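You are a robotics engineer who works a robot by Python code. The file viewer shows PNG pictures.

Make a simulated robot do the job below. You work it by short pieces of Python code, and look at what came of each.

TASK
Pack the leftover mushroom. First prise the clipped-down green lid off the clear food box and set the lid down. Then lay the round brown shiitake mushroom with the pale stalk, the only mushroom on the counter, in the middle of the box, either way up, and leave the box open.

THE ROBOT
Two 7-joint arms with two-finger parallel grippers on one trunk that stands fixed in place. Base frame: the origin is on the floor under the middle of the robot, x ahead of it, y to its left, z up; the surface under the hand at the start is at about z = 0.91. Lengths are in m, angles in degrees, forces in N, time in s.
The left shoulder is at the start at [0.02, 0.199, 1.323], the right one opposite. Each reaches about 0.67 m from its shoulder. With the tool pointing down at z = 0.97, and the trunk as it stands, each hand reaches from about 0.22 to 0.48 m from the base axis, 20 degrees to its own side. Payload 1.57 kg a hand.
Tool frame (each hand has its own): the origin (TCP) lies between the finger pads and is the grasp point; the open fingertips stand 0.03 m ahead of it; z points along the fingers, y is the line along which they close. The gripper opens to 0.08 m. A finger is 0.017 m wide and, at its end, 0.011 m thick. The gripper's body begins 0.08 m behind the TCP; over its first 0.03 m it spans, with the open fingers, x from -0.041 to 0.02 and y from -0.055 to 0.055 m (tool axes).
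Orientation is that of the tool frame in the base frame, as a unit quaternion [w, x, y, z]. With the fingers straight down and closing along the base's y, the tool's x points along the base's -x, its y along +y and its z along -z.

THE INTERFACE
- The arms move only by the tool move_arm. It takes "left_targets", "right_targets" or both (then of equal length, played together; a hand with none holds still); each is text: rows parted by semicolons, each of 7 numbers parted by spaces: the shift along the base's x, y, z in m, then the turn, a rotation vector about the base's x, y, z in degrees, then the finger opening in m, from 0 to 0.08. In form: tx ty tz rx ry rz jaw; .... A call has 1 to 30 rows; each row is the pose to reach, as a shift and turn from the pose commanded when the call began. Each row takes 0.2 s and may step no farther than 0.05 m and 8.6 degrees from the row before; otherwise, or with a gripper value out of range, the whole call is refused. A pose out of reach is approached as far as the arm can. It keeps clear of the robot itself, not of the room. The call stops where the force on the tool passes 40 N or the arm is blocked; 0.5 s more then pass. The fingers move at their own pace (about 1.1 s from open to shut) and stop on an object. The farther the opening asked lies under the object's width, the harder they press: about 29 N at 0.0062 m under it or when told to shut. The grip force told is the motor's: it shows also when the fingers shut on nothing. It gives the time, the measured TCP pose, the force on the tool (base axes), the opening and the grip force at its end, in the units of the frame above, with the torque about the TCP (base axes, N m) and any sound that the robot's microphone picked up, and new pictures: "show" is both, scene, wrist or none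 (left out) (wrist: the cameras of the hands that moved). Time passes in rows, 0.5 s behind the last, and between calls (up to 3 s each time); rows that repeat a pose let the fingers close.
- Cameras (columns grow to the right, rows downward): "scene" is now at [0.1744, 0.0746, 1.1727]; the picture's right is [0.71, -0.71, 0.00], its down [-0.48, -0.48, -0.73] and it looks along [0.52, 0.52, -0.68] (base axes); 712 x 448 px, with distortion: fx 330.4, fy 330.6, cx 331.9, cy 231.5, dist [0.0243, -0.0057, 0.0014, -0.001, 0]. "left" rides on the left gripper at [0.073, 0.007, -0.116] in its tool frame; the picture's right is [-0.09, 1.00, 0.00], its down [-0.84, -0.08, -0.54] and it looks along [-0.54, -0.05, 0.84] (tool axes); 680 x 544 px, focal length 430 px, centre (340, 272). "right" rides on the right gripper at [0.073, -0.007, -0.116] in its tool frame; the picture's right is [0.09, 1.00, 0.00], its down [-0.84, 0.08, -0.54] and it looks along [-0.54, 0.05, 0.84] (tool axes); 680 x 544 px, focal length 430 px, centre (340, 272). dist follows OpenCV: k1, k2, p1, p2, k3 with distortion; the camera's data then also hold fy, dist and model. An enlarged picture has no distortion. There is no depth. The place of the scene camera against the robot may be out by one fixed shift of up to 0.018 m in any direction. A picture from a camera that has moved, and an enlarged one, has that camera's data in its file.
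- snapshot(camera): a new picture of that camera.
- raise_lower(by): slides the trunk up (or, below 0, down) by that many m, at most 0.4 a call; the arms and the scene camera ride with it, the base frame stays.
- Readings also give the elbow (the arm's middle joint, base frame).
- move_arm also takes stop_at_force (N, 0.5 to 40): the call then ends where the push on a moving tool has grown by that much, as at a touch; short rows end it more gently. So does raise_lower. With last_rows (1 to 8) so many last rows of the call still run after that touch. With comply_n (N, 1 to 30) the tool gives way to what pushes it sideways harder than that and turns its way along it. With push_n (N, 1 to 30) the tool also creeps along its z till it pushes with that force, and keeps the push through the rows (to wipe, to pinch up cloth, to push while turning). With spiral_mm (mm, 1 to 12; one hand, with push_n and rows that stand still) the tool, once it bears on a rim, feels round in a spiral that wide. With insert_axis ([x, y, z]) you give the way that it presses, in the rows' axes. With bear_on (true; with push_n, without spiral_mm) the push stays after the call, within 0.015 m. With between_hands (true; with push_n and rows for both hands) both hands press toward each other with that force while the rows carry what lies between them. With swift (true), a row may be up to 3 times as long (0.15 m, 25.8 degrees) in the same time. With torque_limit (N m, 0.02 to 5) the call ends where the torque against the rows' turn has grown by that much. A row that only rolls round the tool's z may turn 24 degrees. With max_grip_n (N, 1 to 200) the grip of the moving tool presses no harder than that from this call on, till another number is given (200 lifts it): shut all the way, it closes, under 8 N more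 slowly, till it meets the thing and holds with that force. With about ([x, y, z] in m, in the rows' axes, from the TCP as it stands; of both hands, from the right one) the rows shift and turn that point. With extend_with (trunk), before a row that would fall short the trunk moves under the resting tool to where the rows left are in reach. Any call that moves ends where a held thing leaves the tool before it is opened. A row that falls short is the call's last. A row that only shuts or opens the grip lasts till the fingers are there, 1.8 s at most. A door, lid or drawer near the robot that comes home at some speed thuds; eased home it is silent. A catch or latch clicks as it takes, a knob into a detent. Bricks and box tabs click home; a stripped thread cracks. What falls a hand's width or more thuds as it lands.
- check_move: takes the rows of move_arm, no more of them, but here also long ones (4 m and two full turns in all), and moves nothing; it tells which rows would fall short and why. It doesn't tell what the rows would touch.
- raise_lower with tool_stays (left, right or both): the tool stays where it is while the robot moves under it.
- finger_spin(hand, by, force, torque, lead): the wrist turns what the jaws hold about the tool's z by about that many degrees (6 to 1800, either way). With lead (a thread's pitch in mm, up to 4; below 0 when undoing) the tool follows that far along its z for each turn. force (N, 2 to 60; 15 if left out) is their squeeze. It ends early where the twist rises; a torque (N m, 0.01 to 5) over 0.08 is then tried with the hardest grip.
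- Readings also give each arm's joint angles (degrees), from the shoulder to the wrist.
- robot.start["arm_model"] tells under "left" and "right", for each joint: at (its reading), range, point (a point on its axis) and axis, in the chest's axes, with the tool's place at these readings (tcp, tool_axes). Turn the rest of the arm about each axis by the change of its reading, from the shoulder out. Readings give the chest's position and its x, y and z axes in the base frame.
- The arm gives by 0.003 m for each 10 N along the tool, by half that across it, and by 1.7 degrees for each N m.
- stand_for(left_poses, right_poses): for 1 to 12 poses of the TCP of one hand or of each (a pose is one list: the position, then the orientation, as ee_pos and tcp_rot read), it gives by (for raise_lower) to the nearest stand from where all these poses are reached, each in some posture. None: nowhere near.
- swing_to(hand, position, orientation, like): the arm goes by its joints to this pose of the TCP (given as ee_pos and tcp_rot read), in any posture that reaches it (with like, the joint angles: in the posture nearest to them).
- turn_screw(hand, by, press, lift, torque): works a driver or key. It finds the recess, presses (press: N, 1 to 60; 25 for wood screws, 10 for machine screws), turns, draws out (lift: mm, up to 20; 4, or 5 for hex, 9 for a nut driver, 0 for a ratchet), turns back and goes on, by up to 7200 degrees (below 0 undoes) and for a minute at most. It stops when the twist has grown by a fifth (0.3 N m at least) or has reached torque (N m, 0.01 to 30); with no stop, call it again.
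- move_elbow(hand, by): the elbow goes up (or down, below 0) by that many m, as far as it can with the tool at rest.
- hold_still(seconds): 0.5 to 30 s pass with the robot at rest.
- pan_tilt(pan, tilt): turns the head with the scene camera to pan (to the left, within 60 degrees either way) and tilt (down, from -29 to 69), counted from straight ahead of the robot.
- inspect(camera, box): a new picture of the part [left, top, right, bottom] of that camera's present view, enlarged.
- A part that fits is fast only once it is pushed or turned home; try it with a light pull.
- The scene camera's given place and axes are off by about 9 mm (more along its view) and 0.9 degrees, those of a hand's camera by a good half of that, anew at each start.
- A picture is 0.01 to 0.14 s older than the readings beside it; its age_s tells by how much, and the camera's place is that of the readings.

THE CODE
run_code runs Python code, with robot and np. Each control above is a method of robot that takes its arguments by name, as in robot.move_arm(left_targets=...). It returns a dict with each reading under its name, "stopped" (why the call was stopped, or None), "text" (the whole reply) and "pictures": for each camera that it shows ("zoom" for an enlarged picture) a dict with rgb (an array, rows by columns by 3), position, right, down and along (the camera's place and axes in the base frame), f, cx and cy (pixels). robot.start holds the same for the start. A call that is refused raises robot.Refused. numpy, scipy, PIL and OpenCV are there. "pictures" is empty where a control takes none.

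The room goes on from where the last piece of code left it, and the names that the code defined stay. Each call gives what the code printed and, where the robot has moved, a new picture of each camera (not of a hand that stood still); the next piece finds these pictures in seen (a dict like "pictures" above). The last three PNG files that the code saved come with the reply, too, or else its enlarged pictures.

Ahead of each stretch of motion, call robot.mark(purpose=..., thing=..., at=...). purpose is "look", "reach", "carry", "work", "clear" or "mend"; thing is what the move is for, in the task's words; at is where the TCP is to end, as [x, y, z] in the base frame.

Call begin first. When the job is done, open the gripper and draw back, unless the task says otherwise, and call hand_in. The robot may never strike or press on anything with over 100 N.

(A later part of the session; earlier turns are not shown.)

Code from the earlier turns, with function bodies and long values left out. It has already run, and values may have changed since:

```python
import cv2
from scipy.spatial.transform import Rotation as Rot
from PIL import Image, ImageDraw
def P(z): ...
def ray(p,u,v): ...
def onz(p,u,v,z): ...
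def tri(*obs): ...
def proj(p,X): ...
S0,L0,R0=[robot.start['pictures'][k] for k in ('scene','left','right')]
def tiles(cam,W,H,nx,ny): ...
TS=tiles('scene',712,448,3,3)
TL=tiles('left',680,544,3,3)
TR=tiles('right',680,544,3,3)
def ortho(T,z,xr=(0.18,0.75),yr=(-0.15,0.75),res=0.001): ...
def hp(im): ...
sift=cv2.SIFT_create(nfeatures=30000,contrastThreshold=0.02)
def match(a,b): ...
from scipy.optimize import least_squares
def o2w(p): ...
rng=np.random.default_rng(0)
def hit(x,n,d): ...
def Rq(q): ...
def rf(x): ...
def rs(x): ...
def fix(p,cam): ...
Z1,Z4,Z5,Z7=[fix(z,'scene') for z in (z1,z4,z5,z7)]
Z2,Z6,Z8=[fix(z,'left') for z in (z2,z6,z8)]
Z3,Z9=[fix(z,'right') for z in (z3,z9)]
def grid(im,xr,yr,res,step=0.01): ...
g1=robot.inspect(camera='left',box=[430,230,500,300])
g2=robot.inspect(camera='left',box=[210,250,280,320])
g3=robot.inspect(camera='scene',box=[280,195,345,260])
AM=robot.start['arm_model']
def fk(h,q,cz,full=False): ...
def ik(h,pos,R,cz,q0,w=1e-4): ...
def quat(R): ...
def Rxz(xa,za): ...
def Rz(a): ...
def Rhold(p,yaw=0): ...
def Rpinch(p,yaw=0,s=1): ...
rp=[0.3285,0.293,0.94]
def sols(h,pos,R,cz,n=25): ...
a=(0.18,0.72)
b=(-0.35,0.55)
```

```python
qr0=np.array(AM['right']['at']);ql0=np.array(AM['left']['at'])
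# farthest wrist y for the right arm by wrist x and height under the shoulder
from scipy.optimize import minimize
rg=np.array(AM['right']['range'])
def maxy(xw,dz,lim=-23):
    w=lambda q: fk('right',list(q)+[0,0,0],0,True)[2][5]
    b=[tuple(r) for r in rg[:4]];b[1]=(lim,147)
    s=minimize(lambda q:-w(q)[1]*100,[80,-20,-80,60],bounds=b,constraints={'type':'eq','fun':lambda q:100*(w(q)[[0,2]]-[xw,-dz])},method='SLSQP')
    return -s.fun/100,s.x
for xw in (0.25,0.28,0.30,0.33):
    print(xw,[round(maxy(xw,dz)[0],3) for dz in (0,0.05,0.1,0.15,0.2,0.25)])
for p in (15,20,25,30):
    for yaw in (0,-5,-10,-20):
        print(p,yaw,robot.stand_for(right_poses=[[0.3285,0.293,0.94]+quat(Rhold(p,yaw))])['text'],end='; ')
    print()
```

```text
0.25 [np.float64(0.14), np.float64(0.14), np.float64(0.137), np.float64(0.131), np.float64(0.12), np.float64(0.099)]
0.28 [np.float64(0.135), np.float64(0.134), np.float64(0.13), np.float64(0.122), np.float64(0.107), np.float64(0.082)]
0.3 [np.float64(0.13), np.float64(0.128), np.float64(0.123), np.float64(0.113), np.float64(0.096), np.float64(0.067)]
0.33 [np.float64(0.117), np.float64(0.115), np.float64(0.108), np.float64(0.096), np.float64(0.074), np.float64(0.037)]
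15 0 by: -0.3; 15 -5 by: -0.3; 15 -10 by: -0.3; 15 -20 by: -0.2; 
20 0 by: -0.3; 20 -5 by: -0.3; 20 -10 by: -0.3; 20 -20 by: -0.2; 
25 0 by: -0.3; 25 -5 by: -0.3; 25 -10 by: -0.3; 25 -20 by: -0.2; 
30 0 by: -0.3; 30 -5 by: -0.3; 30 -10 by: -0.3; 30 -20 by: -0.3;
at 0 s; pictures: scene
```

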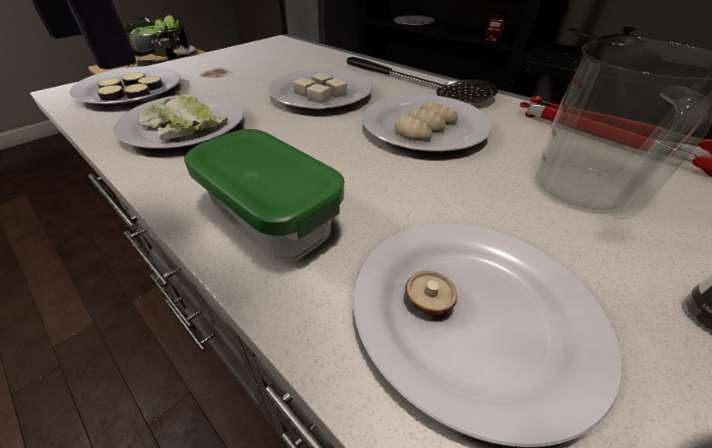

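```python
def rr(cx,cy,a,b,r,z,yaw=0,n=8):
    pts=[]
    for k,(sx,sy) in enumerate(((1,1),(-1,1),(-1,-1),(1,-1))):
        for t in np.linspace(0,np.pi/2,n)+k*np.pi/2:
            pts.append([sx*(a-r)+r*np.cos(t),sy*(b-r)+r*np.sin(t),0])
    return Rz(yaw).apply(np.array(pts+[pts[0]]))+[cx,cy,z]
def show(p,curves,name,gain=1.5,gam=0.75,sc=2):
    im=(255*np.clip(p['rgb'].astype(float)/255*gain,0,1)**gam).astype(np.uint8)
    im=Image.fromarray(im).resize((im.shape[1]*sc,im.shape[0]*sc),Image.BICUBIC);d=ImageDraw.Draw(im)
    cols=['red','blue','yellow','magenta','cyan','orange']
    for i,c in enumerate(curves):
        d.line([tuple(q) for q in (proj(p,c)+0.5)*sc],fill=cols[i%6],width=1)
    im.save(name)
cx,cy=0.3287,0.350
cur=[rr(cx,cy,0.0335,0.070,0.016,0.9135),rr(cx,cy,0.0485,0.0835,0.028,0.9625),rr(cx,cy,0.0465,0.0815,0.027,0.980),rr(cx,cy,0.040,0.076,0.02,0.955)]
show(Z1,cur,'a.png');show(Z3,cur,'b.png');show(Z4,cur,'c.png')
```

```text
at 0 s; pictures: a.png, b.png, c.png
```

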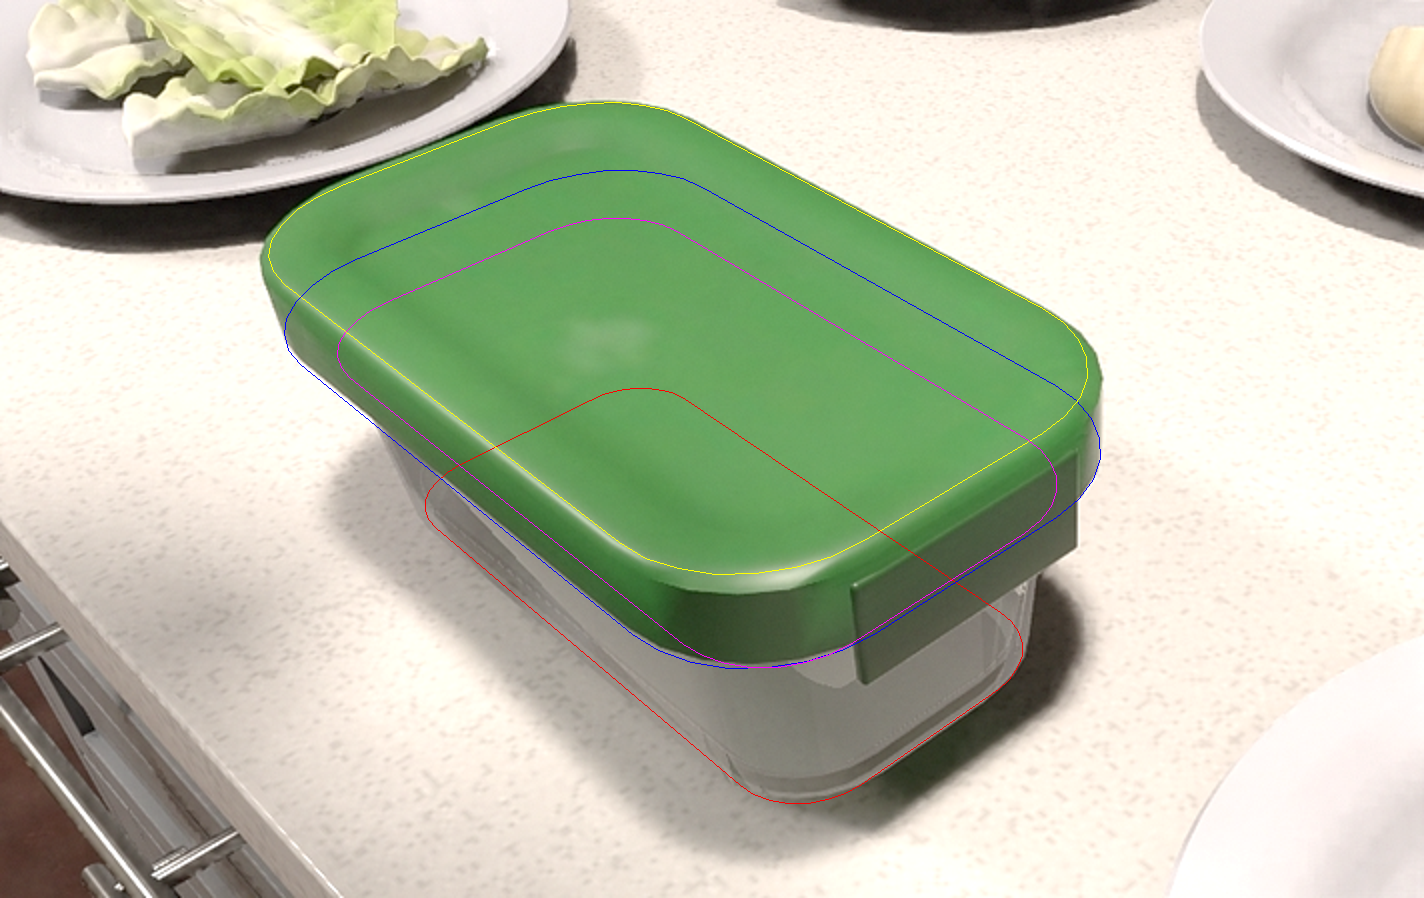

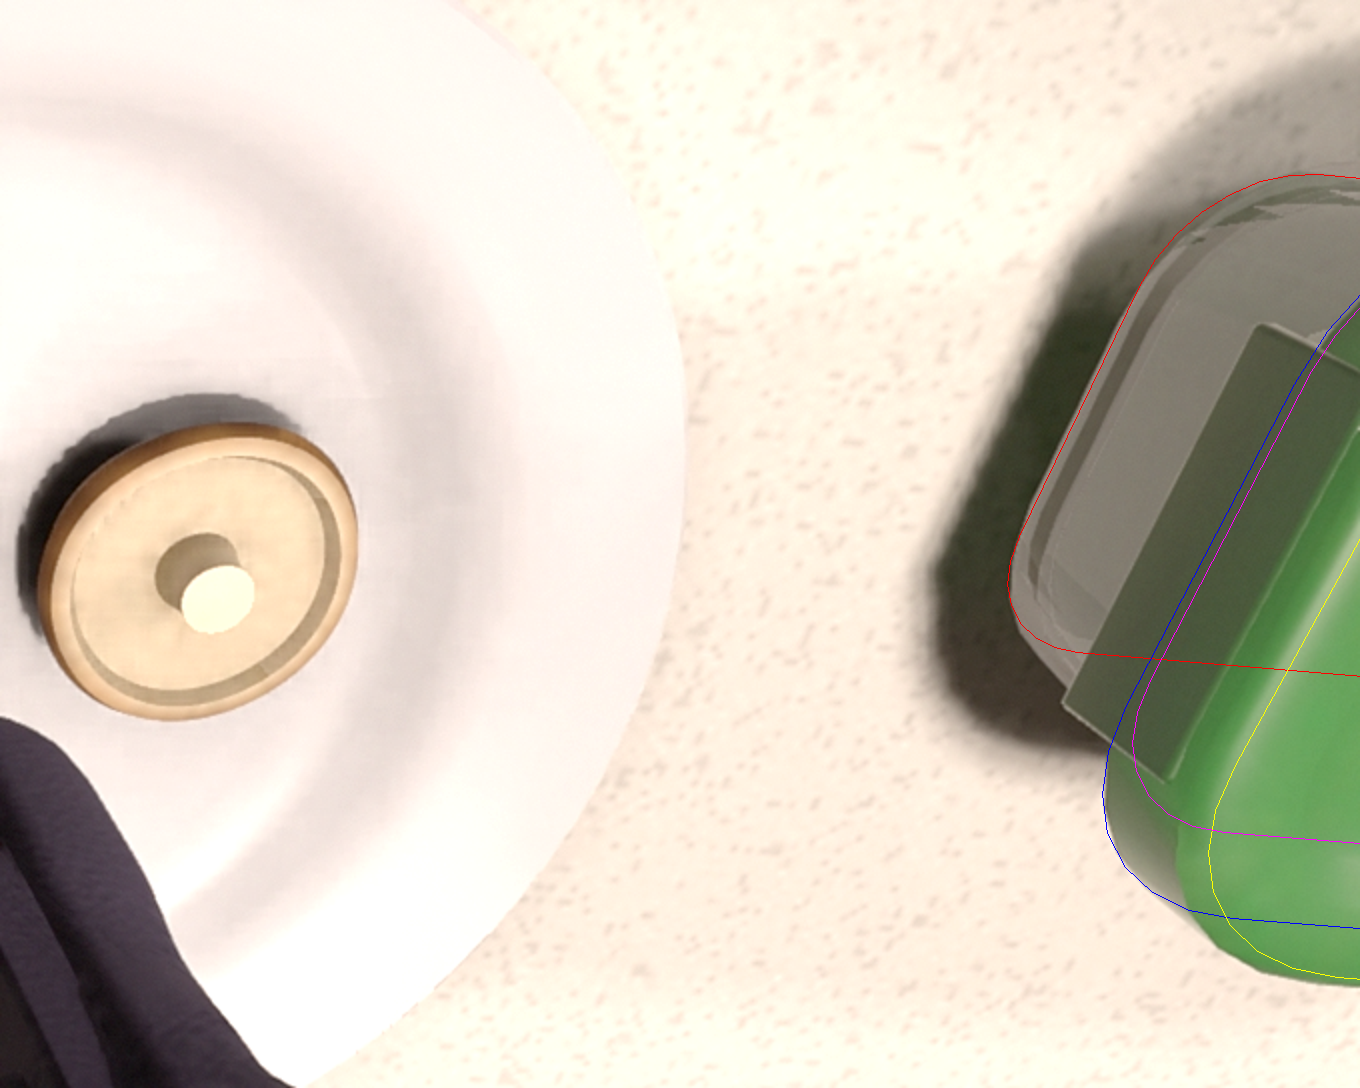

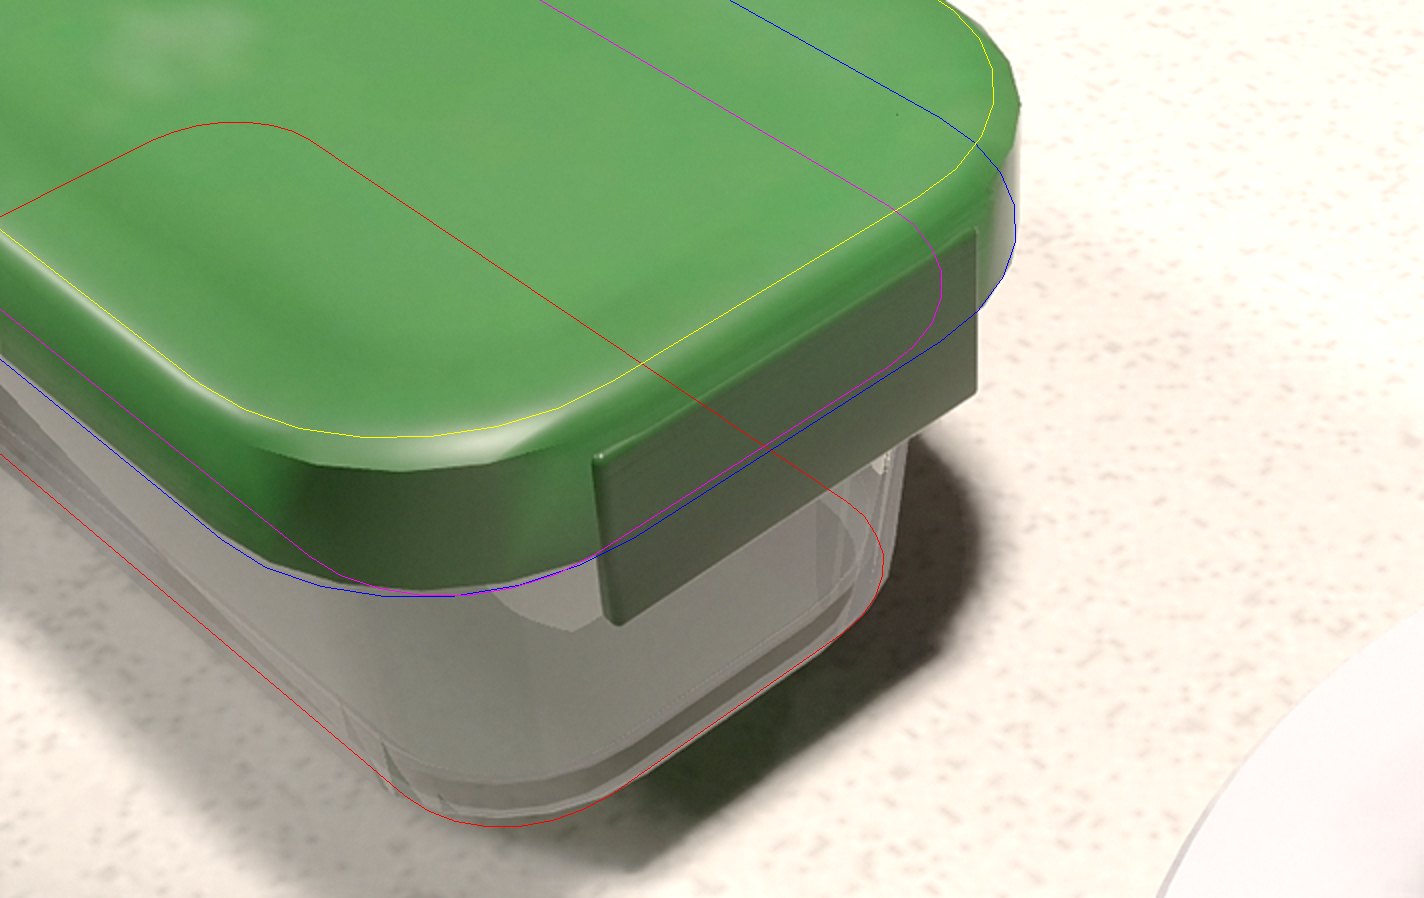

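```python
CMD={'left':[np.array(robot.start['left_ee_pos']),Rq(robot.start['left_tcp_rot']),0.08],
     'right':[np.array(robot.start['right_ee_pos']),Rq(robot.start['right_tcp_rot']),0.08]}
def rows(h,poses,dz=0):
    p0,R0_,_=CMD[h]
    return '; '.join(' '.join(f'{v:.5f}' for v in list(np.array(p)+[0,0,dz]-p0)+list((R*R0_.inv()).as_rotvec(degrees=True))+[j]) for p,R,j in poses)
def seg(a,b,n):
    rv=(b[1]*a[1].inv()).as_rotvec()
    return [(np.array(a[0])*(1-t)+np.array(b[0])*t,Rot.from_rotvec(rv*t)*a[1],a[2]*(1-t)+b[2]*t) for t in np.arange(1,n+1)/n]
for dz in (0.12,0.16,0.20):
  for (yaw,X,Y) in ((0,0.3287,0.30),(-8,0.3287,0.295),(0,0.31,0.275),(-10,0.31,0.28)):
    R=Rhold(26,yaw);g=np.array([X,Y,0.938]);pre=g-R.apply([0,0,0.07])
    a=(CMD['right'][0]-[0,0,dz],CMD['right'][1],.08)
    ps=seg(a,(pre,R,.08),14)+seg((pre,R,.08),(g,R,.08),4)
    r=robot.check_move(right_targets=rows('right',ps,dz))
    print(dz,yaw,X,Y,r['text'][:420],'\n')
```

```text
0.12 0 0.3287 0.3 right hand would fall short: row 17, 18 (row 17: the arm would meet the robot's body; short by 0.013 m and 0.0 degrees; the last pose is in reach with the trunk moved by -0.1 m; with extend_with the robot looks for a place from which the rows are in reach) 

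0.12 -8 0.3287 0.295 right hand would fall short: row 18 (row 18: the arm would meet the robot's body; short by 0.013 m and 0.0 degrees; the last pose is in reach with the trunk moved by -0.1 m; with extend_with the robot looks for a place from which the rows are in reach) 

0.12 0 0.31 0.275 every row is in reach 

0.12 -10 0.31 0.28 every row is in reach 

0.16 0 0.3287 0.3 right hand would fall short: row 18 (row 18: the arm would meet the robot's body; short by 0.018 m and 0.0 degrees; the last pose is in reach with the trunk moved by -0.05 m; with extend_with the robot looks for a place from which the rows are in reach) 

0.16 -8 0.3287 0.295 every row is in reach 

0.16 0 0.31 0.275 every row is in reach 

0.16 -10 0.31 0.28 every row is in reach 

0.2 0 0.3287 0.3 right hand would fall short: row 18 (row 18: the arm would meet the robot's body; short by 0.007 m and 0.0 degrees; another posture of the arm reaches the last pose; with extend_with the robot looks for a place from which the rows are in reach) 

0.2 -8 0.3287 0.295 every row is in reach 

0.2 0 0.31 0.275 every row is in reach 

0.2 -10 0.31 0.28 every row is in reach
at 0 s; pictures: scene
```

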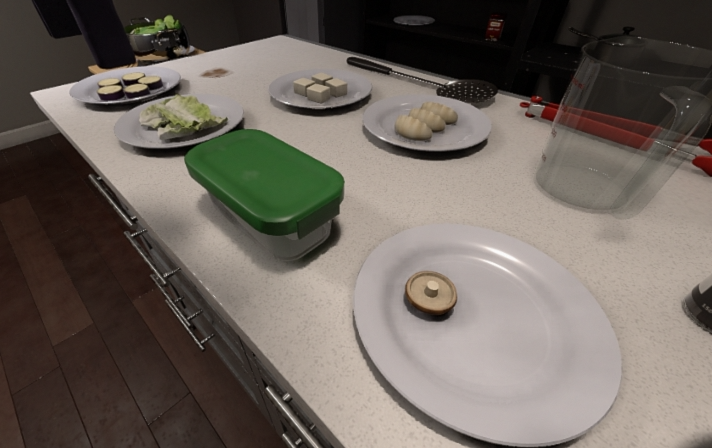

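```python
def track(h,ps,cz,q0):
    q=np.array(q0,float);out=[]
    for p,R,j in ps:
        q,e=ik(h,np.array(p),R,cz,q,w=3e-3);out.append((q,e))
    return out
for dz in (0.10,0.14):
  for s in (1,-1):
   for Y in (0.355,0.39):
    R=Rpinch(10,0,s);g=np.array([0.259,Y,0.978]);pre=g-R.apply([0,0,0.03])
    a=(CMD['left'][0]-[0,0,dz],CMD['left'][1],.08)
    g2=g+[-0.015,-0.025,0]
    ps=seg(a,(pre,R,.04),15)+seg((pre,R,.04),(g,R,.04),2)+seg((g,R,.04),(g2,R,.04),2)+seg((g2,R,.04),(g2+[0,0,.05],R,.04),3)+seg((g2+[0,0,.05],R,.04),([0.39,0.49,0.945],Rpinch(24,0,s),.04),6)
    r=robot.check_move(left_targets=rows('left',ps,dz))
    print(dz,s,Y,r['text'][:520])
    t=track('left',ps,1.322-dz,ql0)
    print([(t[i][0].round(0).tolist(),round(t[i][1],3)) for i in (7,16,21,27)],'\n')
```

```text
0.1 1 0.355 left hand would fall short: row 4, 5, 6, 7, 8, 9, 10, 11, 12, 13, 14, 15, 16, 17, 18, 19, 20, 21, 22, 23, 24, 25 (row 4: joint 4 at its end (1 is at the shoulder); short by 0.002 m and 3.0 degrees; another posture of the arm reaches the last pose; with extend_with the robot looks for a place from which the rows are in reach)
[([-40.0, 29.0, 47.0, 144.0, 43.0, -74.0, -44.0], np.float64(0.223)), ([-43.0, 3.0, 42.0, 124.0, 100.0, -33.0, -163.0], np.float64(0.0)), ([-52.0, 1.0, 44.0, 140.0, 91.0, -31.0, -148.0], np.float64(0.0)), ([-8.0, 39.0, 31.0, 78.0, 85.0, -41.0, -144.0], np.float64(0.0))] 

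0.1 1 0.39 left hand would fall short: row 5, 6, 7, 8, 9, 10, 11, 12, 13, 14, 15, 16, 17, 18, 19, 20, 21, 22, 23, 24, 25 (row 5: joint 4 at its end (1 is at the shoulder); short by 0.004 m and 8.0 degrees; another posture of the arm reaches the last pose; with extend_with the robot looks for a place from which the rows are in reach)
[([-41.0, 29.0, 49.0, 144.0, 43.0, -74.0, -45.0], np.float64(0.162)), ([-41.0, 8.0, 46.0, 118.0, 106.0, -36.0, -165.0], np.float64(0.0)), ([-51.0, 7.0, 49.0, 134.0, 100.0, -32.0, -151.0], np.float64(0.0)), ([-10.0, 42.0, 28.0, 78.0, 89.0, -36.0, -144.0], np.float64(0.0))] 

0.1 -1 0.355 every row is in reach
[([-26.0, 24.0, 62.0, 130.0, 79.0, -95.0, 28.0], np.float64(0.0)), ([-15.0, -17.0, 67.0, 124.0, 82.0, -70.0, 17.0], np.float64(0.0)), ([-22.0, -20.0, 66.0, 140.0, 82.0, -69.0, 29.0], np.float64(0.0)), ([9.0, 22.0, 52.0, 78.0, 62.0, -63.0, 27.0], np.float64(0.0))] 

0.1 -1 0.39 every row is in reach
[([-25.0, 26.0, 64.0, 125.0, 80.0, -96.0, 25.0], np.float64(0.0)), ([-13.0, -10.0, 71.0, 117.0, 83.0, -72.0, 18.0], np.float64(0.0)), ([-16.0, -13.0, 73.0, 134.0, 83.0, -75.0, 31.0], np.float64(0.0)), ([11.0, 21.0, 54.0, 78.0, 60.0, -65.0, 26.0], np.float64(0.0))] 

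0.14 1 0.355 left hand would fall short: row 4, 5, 6, 7, 8, 9, 10, 11, 12, 13, 14, 15, 16, 17, 18, 19, 20, 21, 22, 23, 24, 25, 26 (row 4: joint 4 at its end (1 is at the shoulder); short by 0.001 m and 3.0 degrees; another posture of the arm reaches the last pose; with extend_with the robot looks for a place from which the rows are in reach)
[([-29.0, 30.0, 52.0, 144.0, 49.0, -89.0, -47.0], np.float64(0.252)), ([-52.0, 11.0, 42.0, 133.0, 95.0, -24.0, -149.0], np.float64(0.0)), ([-62.0, 13.0, 47.0, 144.0, 98.0, -20.0, -142.0], np.float64(0.056)), ([-15.0, 47.0, 30.0, 86.0, 86.0, -37.0, -131.0], np.float64(0.0))] 

0.14 1 0.39 left hand would fall short: row 5, 6, 7, 8, 9, 10, 11, 12, 13, 14, 15, 16, 17, 18, 19, 20, 21, 22, 23, 24, 25 (row 5: joint 4 at its end (1 is at the shoulder); short by 0.002 m and 8.0 degrees; another posture of the arm reaches the last pose; with extend_with the robot looks for a place from which the rows are in reach)
[([-32.0, 30.0, 54.0, 144.0, 49.0, -86.0, -48.0], np.float64(0.191)), ([-46.0, 12.0, 50.0, 126.0, 100.0, -34.0, -151.0], np.float64(0.0)), ([-54.0, 11.0, 55.0, 141.0, 94.0, -31.0, -135.0], np.float64(0.0)), ([-15.0, 48.0, 30.0, 86.0, 86.0, -36.0, -131.0], np.float64(0.0))] 

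0.14 -1 0.355 left hand would fall short: row 22 (row 22: joint 4 at its end (1 is at the shoulder); short by 0.019 m and 0.0 degrees; another posture of the arm reaches the last pose; with extend_with the robot looks for a place from which the rows are in reach)
[([-23.0, 26.0, 65.0, 132.0, 81.0, -99.0, 32.0], np.float64(0.0)), ([-13.0, -16.0, 71.0, 133.0, 79.0, -75.0, 28.0], np.float64(0.0)), ([-14.0, -16.0, 74.0, 144.0, 83.0, -79.0, 38.0], np.float64(0.055)), ([12.0, 22.0, 55.0, 86.0, 56.0, -71.0, 34.0], np.float64(0.0))] 

0.14 -1 0.39 every row is in reach
[([-22.0, 28.0, 66.0, 127.0, 82.0, -100.0, 29.0], np.float64(0.0)), ([-10.0, -8.0, 74.0, 126.0, 80.0, -77.0, 29.0], np.float64(0.0)), ([-13.0, -9.0, 77.0, 141.0, 82.0, -80.0, 43.0], np.float64(0.0)), ([11.0, 23.0, 54.0, 86.0, 57.0, -70.0, 35.0], np.float64(0.0))]
at 0 s; pictures: scene
```

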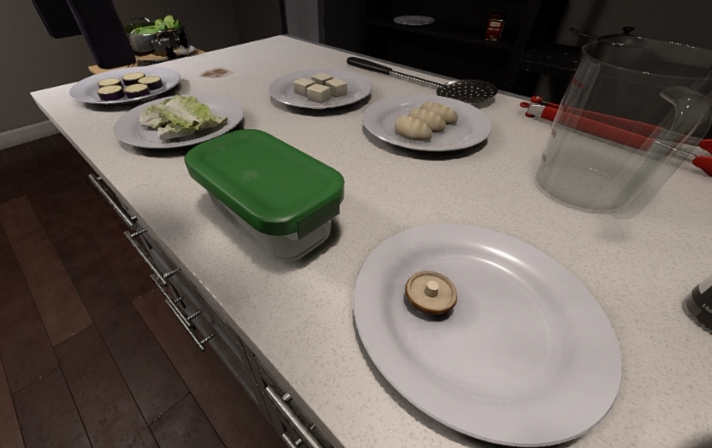

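```python
robot.mark(purpose='look',thing='green lid of the clear food box',at=list(CMD['left'][0]))
r=robot.pan_tilt(pan=57,tilt=14)
print(r['text'])
S1=fix(r['pictures']['scene'],'scene');print(S1['position'])
```

```text
time: 1.3
left_ee_pos: [0.2368, 0.3573, 1.1262]
left_tcp_rot: [0.001, 0.0, 1.0, 0.001]
left_ft_force: [0.1, 0.5, 0.2]
left_torque: [0.02, 0.01, 0.01]
left_grip_width: 0.0802
left_finger_force: 0.0
left_joint angles: [-14.6, 79.3, 25.0, 122.4, 86.6, -104.0, 28.3]
left_elbow: [0.0342, 0.4353, 1.2831]
right_ee_pos: [0.2943, 0.0179, 1.1596]
right_tcp_rot: [0.0, 0.001, 1.0, 0.0]
right_ft_force: [-0.7, -0.4, 0.3]
right_torque: [0.02, 0.0, 0.05]
right_grip_width: 0.0803
right_finger_force: 0.0
right_joint angles: [93.8, 6.7, -83.4, 93.9, -85.7, 96.7, -92.2]
right_elbow: [0.2596, -0.2017, 1.3425]
trunk travel left (down, up): [-0.698, 0.542]
chest position: [0.0002, 0.0, 1.3219]
chest axes: [[1.0, 0.0, 0.0], [0.0, 1.0, 0.0], [0.0, 0.0, 1.0]]
head pan, tilt: [57.0, 14.0]
[0.17334454 0.13440342 1.22604179]
at 1 s; pictures: scene
```

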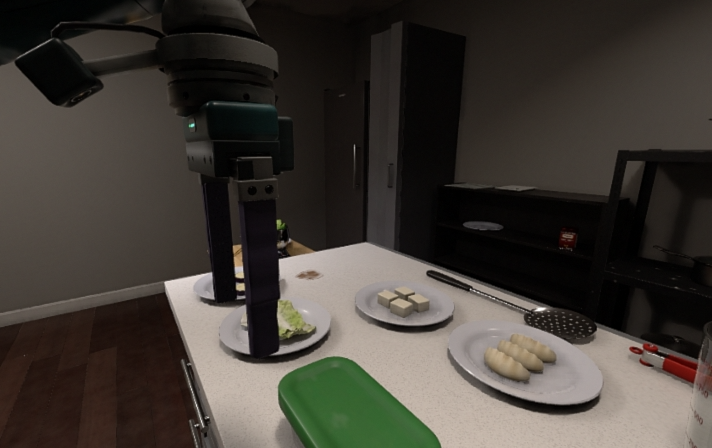

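```python
ZC=0.913
xr=(0.22,0.62);yr=(0.0,0.70);res=0.0005
REF=ortho([fix(p,'scene') for p in TS],ZC,xr,yr,res)
REF2=ortho([fix(p,'left') for p in TL],ZC,xr,yr,res)
FREF=[sift.detectAndCompute(hp(i),None) for i in (REF,REF2)]
def recal(T,verbose=True):
    im=ortho(T,ZC,xr,yr,res);k,d=sift.detectAndCompute(hp(im),None)
    A=[];B=[]
    for kr,dr in FREF:
        for m,n in cv2.BFMatcher().knnMatch(d,dr,k=2):
            if m.distance<0.8*n.distance:
                a,b=np.array(k[m.queryIdx].pt),np.array(kr[m.trainIdx].pt)
                if np.linalg.norm(a-b)<100:A.append(a);B.append(b)
    A,B=np.array(A),np.array(B)
    _,inl=cv2.findHomography(A,B,cv2.RANSAC,2.0);inl=inl.ravel()>0
    w=lambda p:np.stack([xr[1]-p[:,1]*res,yr[1]-p[:,0]*res,np.full(len(p),ZC)],1)
    o=np.array(T[0]['position']);dd=w(A[inl])-o;W=w(B[inl])
    def f(x):
        e=Rot.from_rotvec(x[3:]).apply(dd);oo=o+x[:3]
        return ((oo+e*((ZC-oo[2])/e[:,2])[:,None])-W)[:,:2].ravel()*1000
    s=least_squares(f,np.zeros(6),loss='soft_l1',f_scale=0.3)
    if verbose:print('recal',inl.sum(),(s.x[:3]*1000).round(1),np.degrees(s.x[3:]).round(2),np.std(s.fun).round(2))
    def g(p):
        p=dict(p);p['position']=np.array(p['position'])+s.x[:3]
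        for kk in ('right','down','along'):p[kk]=Rot.from_rotvec(s.x[3:]).apply(p[kk])
        return p
    return g
def zoom(cam,box): return fix(robot.inspect(camera=cam,box=box),cam)
gS=recal([zoom('scene',[170,310,420,448]),zoom('scene',[420,310,670,448])])
H1=gS(zoom('scene',[0,0,330,208]));H2=gS(zoom('scene',[150,160,330,370]))
pL,RL=CMD['left'][:2]
T=lambda pts:RL.apply(np.array(pts,float))+pL
circ=lambda r,z,c=(0,0):[[c[0]+r*np.cos(t),c[1]+r*np.sin(t),z] for t in np.linspace(0,2*np.pi,40)]
rect=lambda x0,x1,y0,y1,z:[[x0,y0,z],[x1,y0,z],[x1,y1,z],[x0,y1,z],[x0,y0,z]]
cur=[T(rect(-.041,.02,-.055,.055,-.08)),T(rect(-.041,.02,-.055,.055,-.11)),T(circ(.038,-.13)),T(circ(.04,-.15)),T(rect(-.0085,.0085,-.0525,-.0415,.03)),T(rect(.052,.094,-.014,.028,-.116))]
show(H1,cur,'a.png',gain=2.5,gam=0.6);show(H2,cur,'b.png',gain=2,gam=0.6)
pl=[np.array(circ(.097,z,(0.367,0.131))) for z in (0.928,)]
show(fix(R0,'right'),pl,'c.png',gain=1,gam=1)
```

```text
recal 6973 [-0.9 -2.4 -2.4] [-0.05 -0.06 -0.03] 0.13
at 1 s; pictures: a.png, b.png, c.png
```

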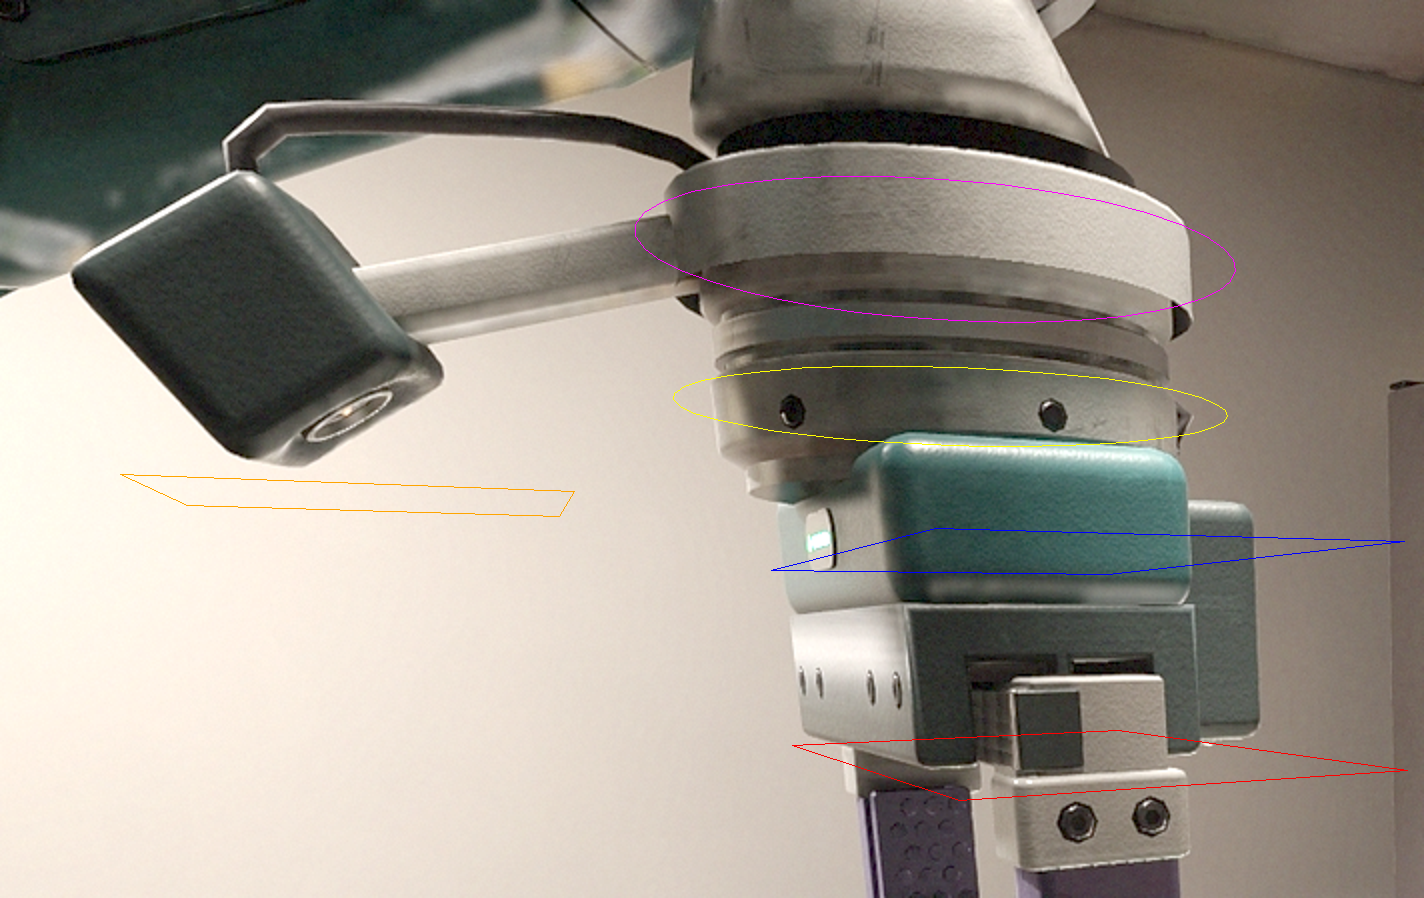

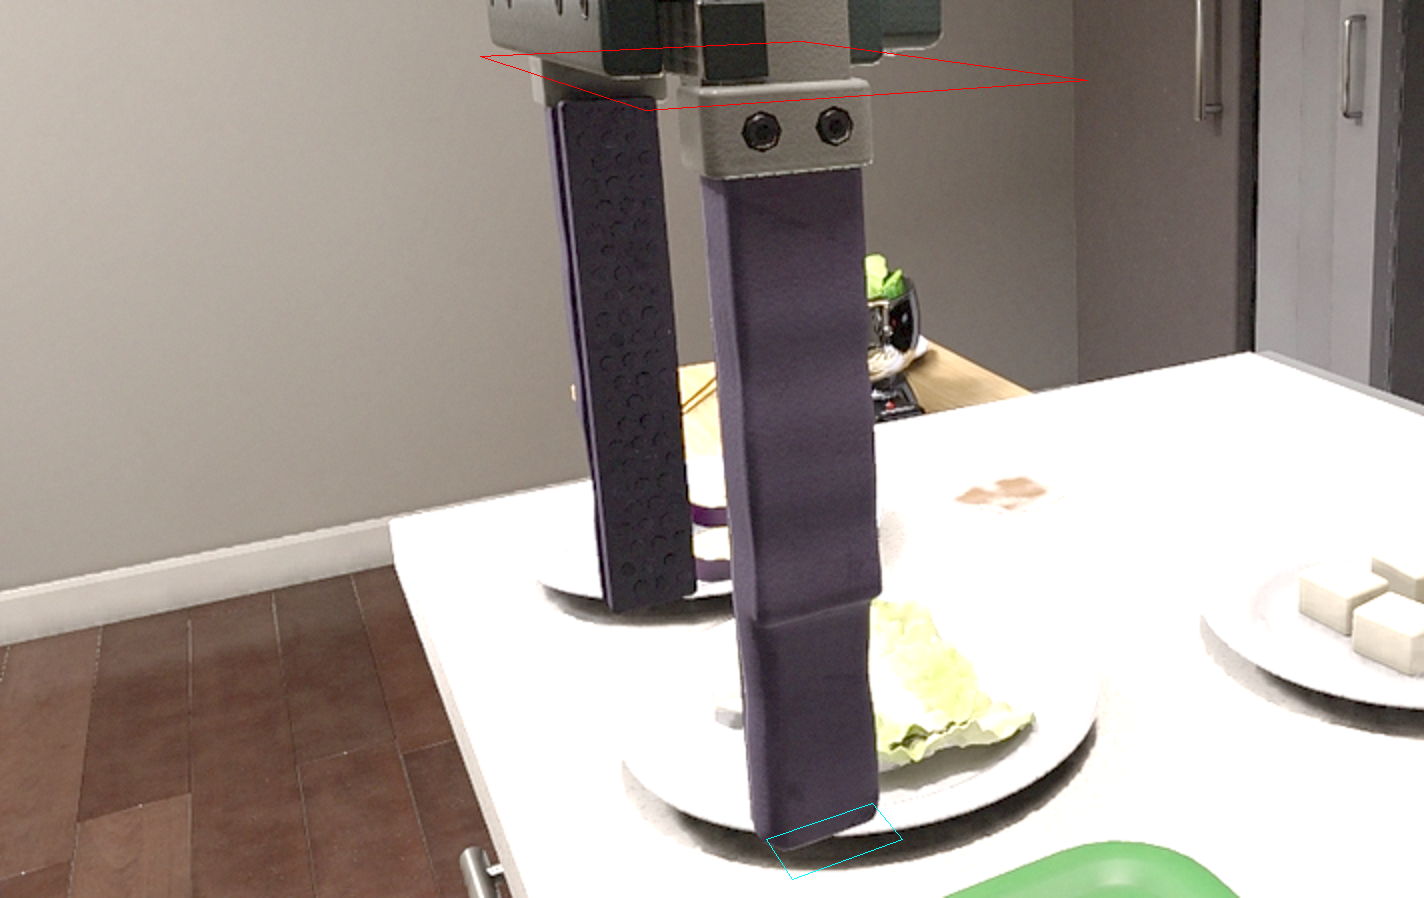

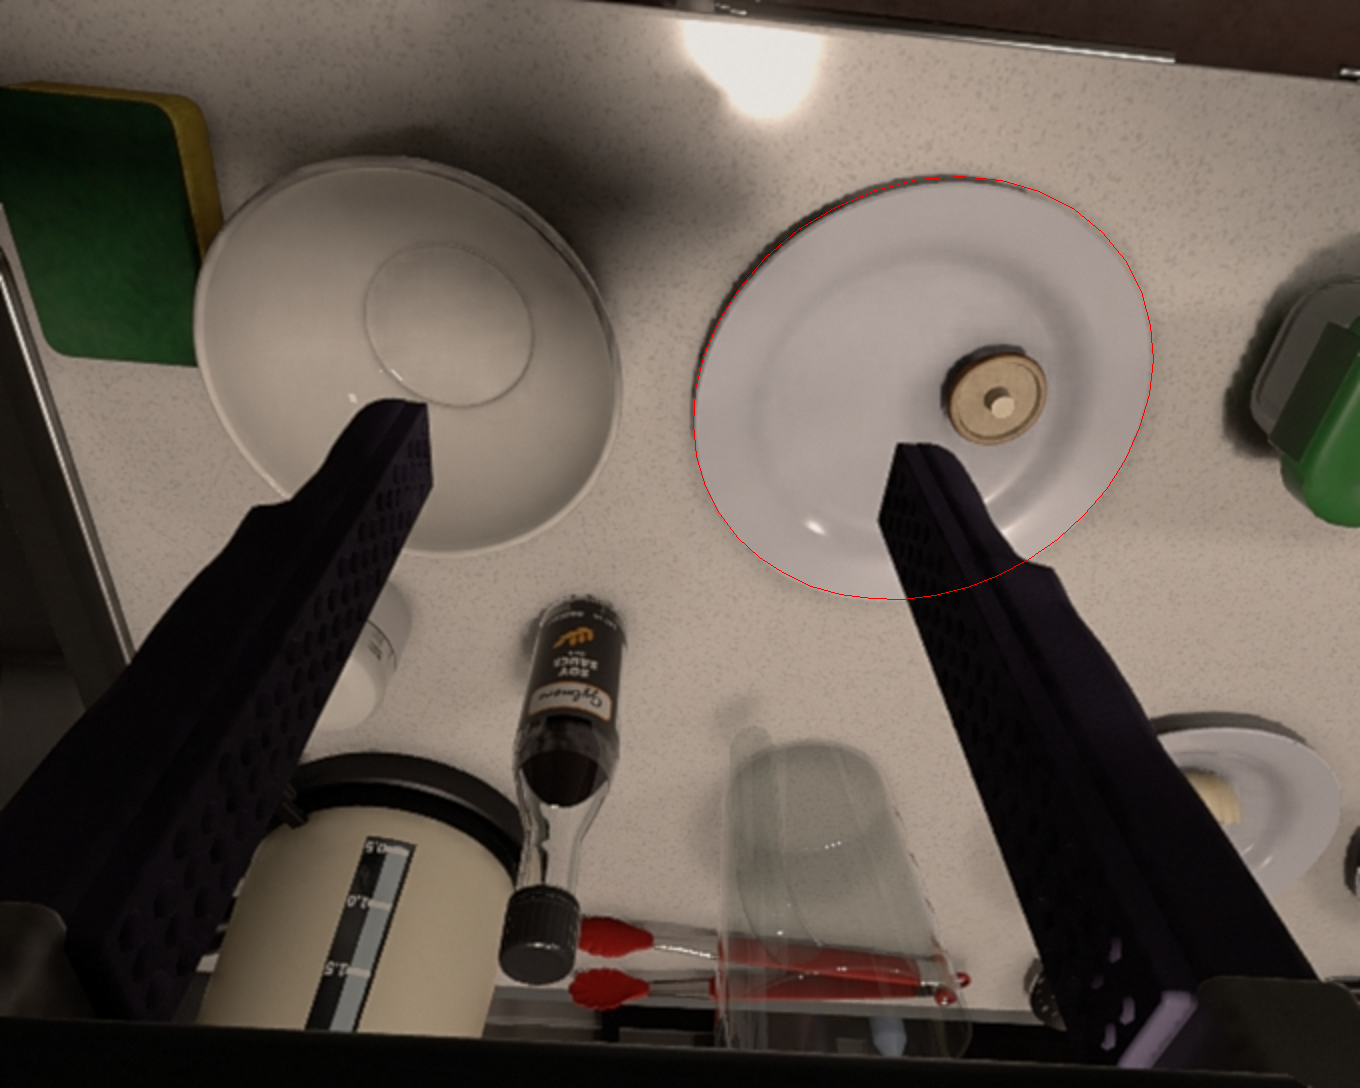

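```python
def ease(n,k=0.5):
    t=np.arange(1,n+1)/n;return (1-k)*t+k*(3*t**2-2*t**3)
def segs(a,b,n,k=0.5,bulge=(0,0,0)):
    rv=(b[1]*a[1].inv()).as_rotvec()
    return [(np.array(a[0])*(1-t)+np.array(b[0])*t+np.array(bulge)*4*t*(1-t),Rot.from_rotvec(rv*t)*a[1],a[2]*(1-t)+b[2]*t) for t in ease(n,k)]
def plan1(dz,yaw,N=18):
    Rr=Rhold(26,yaw);gr=np.array([0.328,0.297,0.938]);prer=gr+Rz(yaw).apply([0,-0.075,0.035])
    Rl=Rpinch(11,yaw,1);gl=np.array([0.266,0.37,0.977]);prel=gl+Rz(yaw).apply([-0.04,0,0.003])
    a=(CMD['right'][0]-[0,0,dz],CMD['right'][1],.08)
    pr=segs(a,(prer,Rr,.08),N,0.4)
    p0=CMD['left'][0]-[0,0,dz];Rs=Rxz([-1,0,0],[0,0,-1])
    pl=[(p0*(1-t)+prel*t+np.array([0,0.03,-0.01])*4*t*(1-t),Rz(yaw*t)*Rot.from_euler('y',-79*t,degrees=True)*Rz(-90*t)*Rs,0.08-0.044*t) for t in ease(N,0.4)]
    pr2=seg(pr[-1],(gr,Rr,.08),3)+[(gr,Rr,.08)]*9
    up=(gl+[0,0,.045],Rl,.02)
    pl2=[pl[-1]]*3+seg(pl[-1],(gl,Rl,.036),2)+seg((gl,Rl,.02),up,2)+seg(up,([0.385,0.48,0.942],Rpinch(18,yaw,1),.02),5)
    return pl,pr,pl2,pr2
for dz,yaw in ((0.16,-8),(0.17,-7),(0.18,-6),(0.19,-5)):
    pl,pr,pl2,pr2=plan1(dz,yaw)
    r=robot.check_move(left_targets=rows('left',pl+pl2,dz),right_targets=rows('right',pr+pr2,dz))
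    print(dz,yaw,r['text'])
    t=track('left',pl+pl2,1.322-dz,ql0);print([(t[i][0].round(0).tolist(),round(t[i][1],3)) for i in (8,17,22,24,29)])
    t=track('right',pr+pr2,1.322-dz,qr0);print([(t[i][0].round(0).tolist(),round(t[i][1],3)) for i in (8,17,20)],fk('right',t[17][0],1.322-dz,True)[2][3].round(3),'\n')
```

```text
0.16 -8 every row is in reach
[([-33.0, 33.0, 65.0, 135.0, 71.0, -90.0, -57.0], np.float64(0.0)), ([-28.0, -0.0, 72.0, 128.0, 97.0, -72.0, -149.0], np.float64(0.0)), ([-23.0, 2.0, 64.0, 128.0, 88.0, -69.0, -145.0], np.float64(0.0)), ([-23.0, 8.0, 68.0, 134.0, 88.0, -70.0, -132.0], np.float64(0.0)), ([2.0, 32.0, 48.0, 81.0, 80.0, -64.0, -151.0], np.float64(0.0))]
[([79.0, 5.0, -76.0, 81.0, -83.0, 72.0, -63.0], np.float64(0.0)), ([57.0, 0.0, -74.0, 86.0, -119.0, 37.0, -6.0], np.float64(0.0)), ([56.0, -22.0, -74.0, 50.0, -105.0, 29.0, -30.0], np.float64(0.0))] [ 0.225 -0.175  1.038] 

0.17 -7 every row is in reach
[([-33.0, 33.0, 65.0, 136.0, 71.0, -91.0, -56.0], np.float64(0.0)), ([-27.0, -0.0, 73.0, 131.0, 96.0, -72.0, -145.0], np.float64(0.0)), ([-22.0, 2.0, 65.0, 130.0, 87.0, -69.0, -142.0], np.float64(0.0)), ([-22.0, 9.0, 69.0, 137.0, 86.0, -71.0, -128.0], np.float64(0.0)), ([2.0, 32.0, 48.0, 84.0, 78.0, -64.0, -148.0], np.float64(0.0))]
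[([80.0, 5.0, -75.0, 80.0, -82.0, 73.0, -64.0], np.float64(0.0)), ([59.0, 0.0, -75.0, 86.0, -115.0, 37.0, -8.0], np.float64(0.0)), ([58.0, -21.0, -74.0, 51.0, -103.0, 30.0, -31.0], np.float64(0.0))] [ 0.23  -0.175  1.036] 

0.18 -6 every row is in reach
[([-32.0, 34.0, 66.0, 136.0, 72.0, -92.0, -54.0], np.float64(0.0)), ([-27.0, -0.0, 74.0, 133.0, 95.0, -73.0, -142.0], np.float64(0.0)), ([-21.0, 2.0, 66.0, 133.0, 85.0, -70.0, -138.0], np.float64(0.0)), ([-21.0, 10.0, 70.0, 139.0, 85.0, -71.0, -125.0], np.float64(0.0)), ([2.0, 32.0, 49.0, 87.0, 76.0, -64.0, -144.0], np.float64(0.0))]
[([80.0, 4.0, -75.0, 79.0, -81.0, 74.0, -65.0], np.float64(0.0)), ([62.0, 0.0, -75.0, 86.0, -112.0, 38.0, -9.0], np.float64(0.0)), ([59.0, -21.0, -74.0, 52.0, -101.0, 32.0, -31.0], np.float64(0.0))] [ 0.234 -0.175  1.035] 

0.19 -5 every row is in reach
[([-31.0, 34.0, 67.0, 137.0, 72.0, -94.0, -53.0], np.float64(0.0)), ([-26.0, -0.0, 76.0, 136.0, 94.0, -73.0, -139.0], np.float64(0.0)), ([-21.0, 2.0, 67.0, 135.0, 84.0, -70.0, -135.0], np.float64(0.0)), ([-20.0, 10.0, 71.0, 140.0, 84.0, -73.0, -121.0], np.float64(0.0)), ([2.0, 32.0, 49.0, 90.0, 75.0, -64.0, -141.0], np.float64(0.0))]
[([81.0, 4.0, -75.0, 78.0, -80.0, 75.0, -65.0], np.float64(0.0)), ([64.0, 0.0, -75.0, 85.0, -108.0, 38.0, -11.0], np.float64(0.0)), ([61.0, -21.0, -74.0, 52.0, -99.0, 33.0, -31.0], np.float64(0.0))] [ 0.238 -0.175  1.033]
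at 1 s; pictures: scene
```

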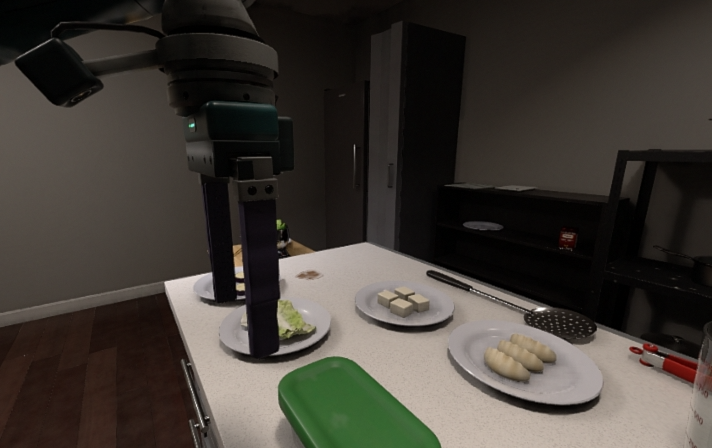

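```python
LAST={}
def go(left=None,right=None,**kw):
    a={}
    if left:a['left_targets']=rows('left',left)
    if right:a['right_targets']=rows('right',right)
    r=robot.move_arm(**a,**kw)
    for h,ps in (('left',left),('right',right)):
        if ps:
            if r['stopped'] or np.linalg.norm(np.array(r[h+'_ee_pos'])-ps[-1][0])>0.008: CMD[h]=[np.array(r[h+'_ee_pos']),Rq(r[h+'_tcp_rot']),ps[-1][2]]
            else: CMD[h]=[np.array(ps[-1][0],float),ps[-1][1],ps[-1][2]]
    LAST['r']=r;print(r['text']);print('stopped',r['stopped'])
    for h in CMD:print(h,'cmd',CMD[h][0].round(4),'rot err',(Rq(r[h+'_tcp_rot'])*CMD[h][1].inv()).as_rotvec(degrees=True).round(2))
    return r
pl,pr,pl2,pr2=plan1(0.18,-6)
robot.mark(purpose='reach',thing='clear food box and its green lid',at=[0.328,0.297,0.938])
r=go(pl,pr)
```

```text
Traceback (most recent call last):
  File "code18", line 17, in <module>
    r=go(pl,pr)
  File "code18", line 7, in go
    r=robot.move_arm(**a,**kw)
Refused: row 1 steps farther than a row can; nothing moved
at 1 s; pictures: scene
```

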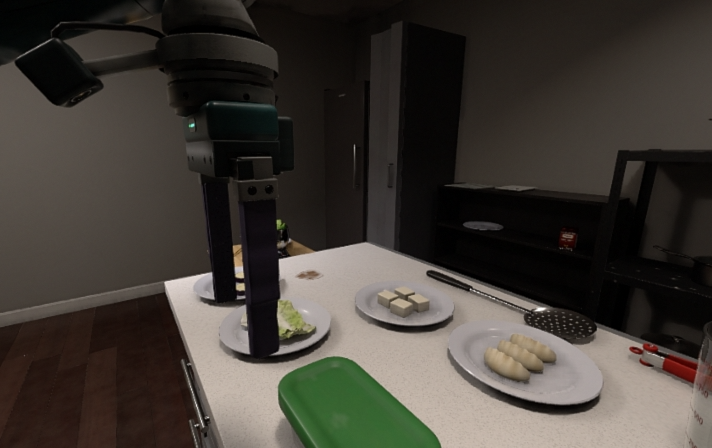

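```python
pl,pr,pl2,pr2=plan1(0.18,-6,N=19)
up=lambda ps,dz:[(p+[0,0,dz],R,j) for p,R,j in ps]
r=go(up(pl,0.18),up(pr,0.18))
```

```text
time: 5.7
left_ee_pos: [0.2253, 0.3748, 1.161]
left_tcp_rot: [0.472, 0.574, 0.518, 0.425]
left_ft_force: [0.0, 1.4, 0.0]
left_torque: [0.01, 0.03, -0.01]
left_grip_width: 0.0355
left_finger_force: 0.1
left_joint angles: [-32.9, 1.6, 71.1, 133.3, 97.7, -65.9, -142.6]
left_elbow: [-0.1, 0.2278, 1.1189]
right_ee_pos: [0.3223, 0.2208, 1.1533]
right_tcp_rot: [-0.355, 0.632, 0.566, 0.393]
right_ft_force: [-0.2, -0.5, -0.4]
right_torque: [-0.01, 0.0, -0.03]
right_grip_width: 0.0803
right_finger_force: 0.0
right_joint angles: [63.0, 1.2, -76.1, 85.9, -110.4, 36.1, -8.4]
right_elbow: [0.2351, -0.1774, 1.2191]
left joints allow a turn about the tool's z of: [30.0, -330.0]
right joints allow a turn about the tool's z of: [190.0, -250.0]
trunk travel left (down, up): [-0.698, 0.542]
chest position: [0.0002, 0.0, 1.3219]
chest axes: [[1.0, 0.0, 0.0], [0.0, 1.0, 0.0001], [0.0, -0.0001, 1.0]]
head pan, tilt: [57.0, 14.0]
stopped None
left cmd [0.2262 0.3742 1.16  ] rot err [-0.04  0.2   0.08]
right cmd [0.3202 0.2224 1.153 ] rot err [-0.03  0.22 -0.17]
at 6 s; pictures: scene, right, left
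```

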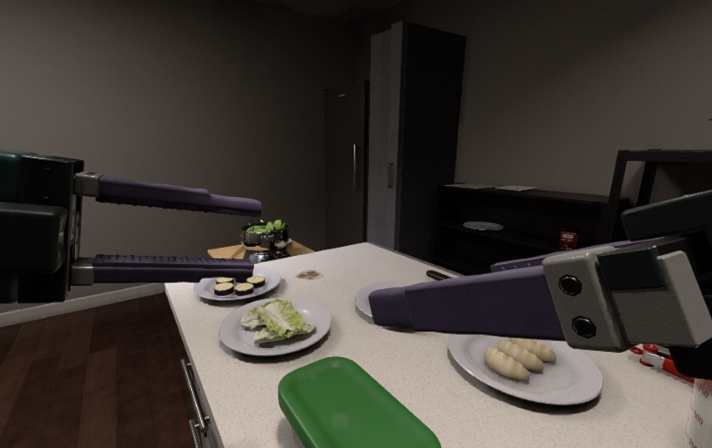

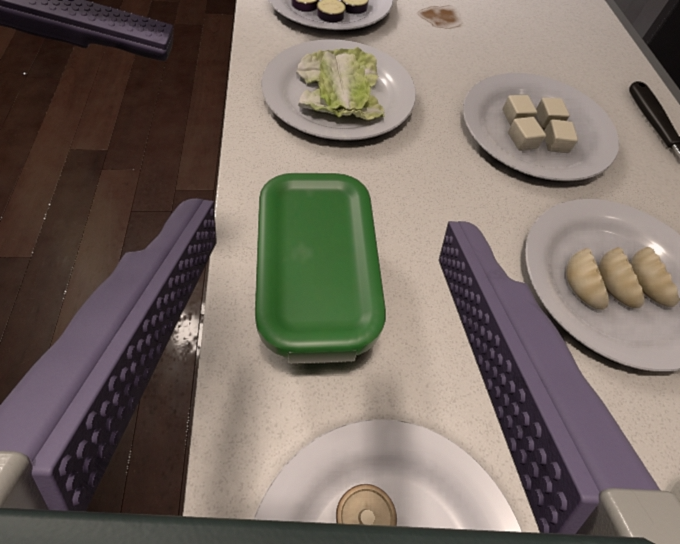

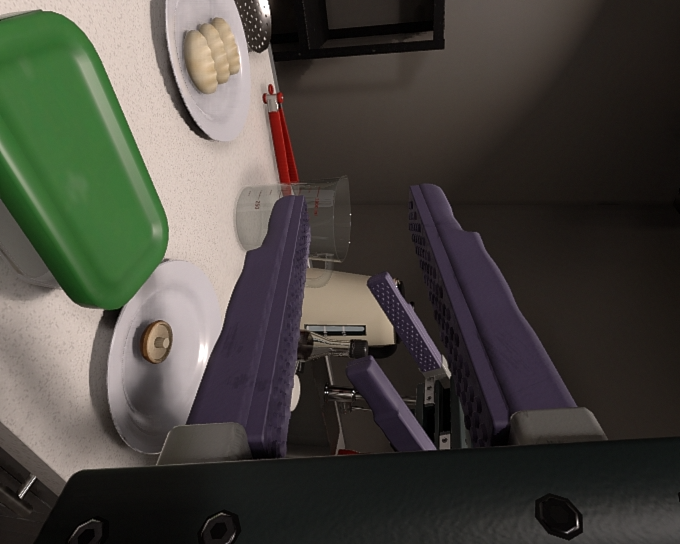

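```python
P1={k:fix(seen[k],k) for k in seen}
robot.mark(purpose='reach',thing='clear food box and its green lid',at=[0.328,0.297,0.938])
r=robot.raise_lower(by=-0.18);print(r['text'])
for h in CMD: CMD[h][0]=CMD[h][0]-[0,0,0.18]
```

```text
time: 8.6
left_ee_pos: [0.2249, 0.374, 0.9805]
left_tcp_rot: [0.472, 0.574, 0.518, 0.425]
left_ft_force: [0.4, 0.4, -0.5]
left_torque: [-0.01, -0.01, 0.02]
left_grip_width: 0.0355
left_finger_force: 0.0
left_joint angles: [-32.6, 1.5, 71.3, 133.3, 97.6, -66.3, -142.4]
left_elbow: [-0.1004, 0.2281, 0.9387]
right_ee_pos: [0.3208, 0.2209, 0.9739]
right_tcp_rot: [-0.355, 0.631, 0.566, 0.395]
right_ft_force: [0.5, 0.1, 0.7]
right_torque: [-0.01, 0.01, 0.01]
right_grip_width: 0.0803
right_finger_force: 0.1
right_joint angles: [63.3, 1.3, -76.3, 85.9, -110.3, 36.0, -8.3]
right_elbow: [0.2366, -0.1821, 1.0418]
trunk travel left (down, up): [-0.518, 0.722]
chest position: [-0.0004, -0.0005, 1.1437]
chest axes: [[1.0, 0.0, 0.0], [0.0, 1.0, 0.0], [0.0, 0.0, 1.0]]
head pan, tilt: [57.0, 14.0]
at 9 s; pictures: scene, right, left
```

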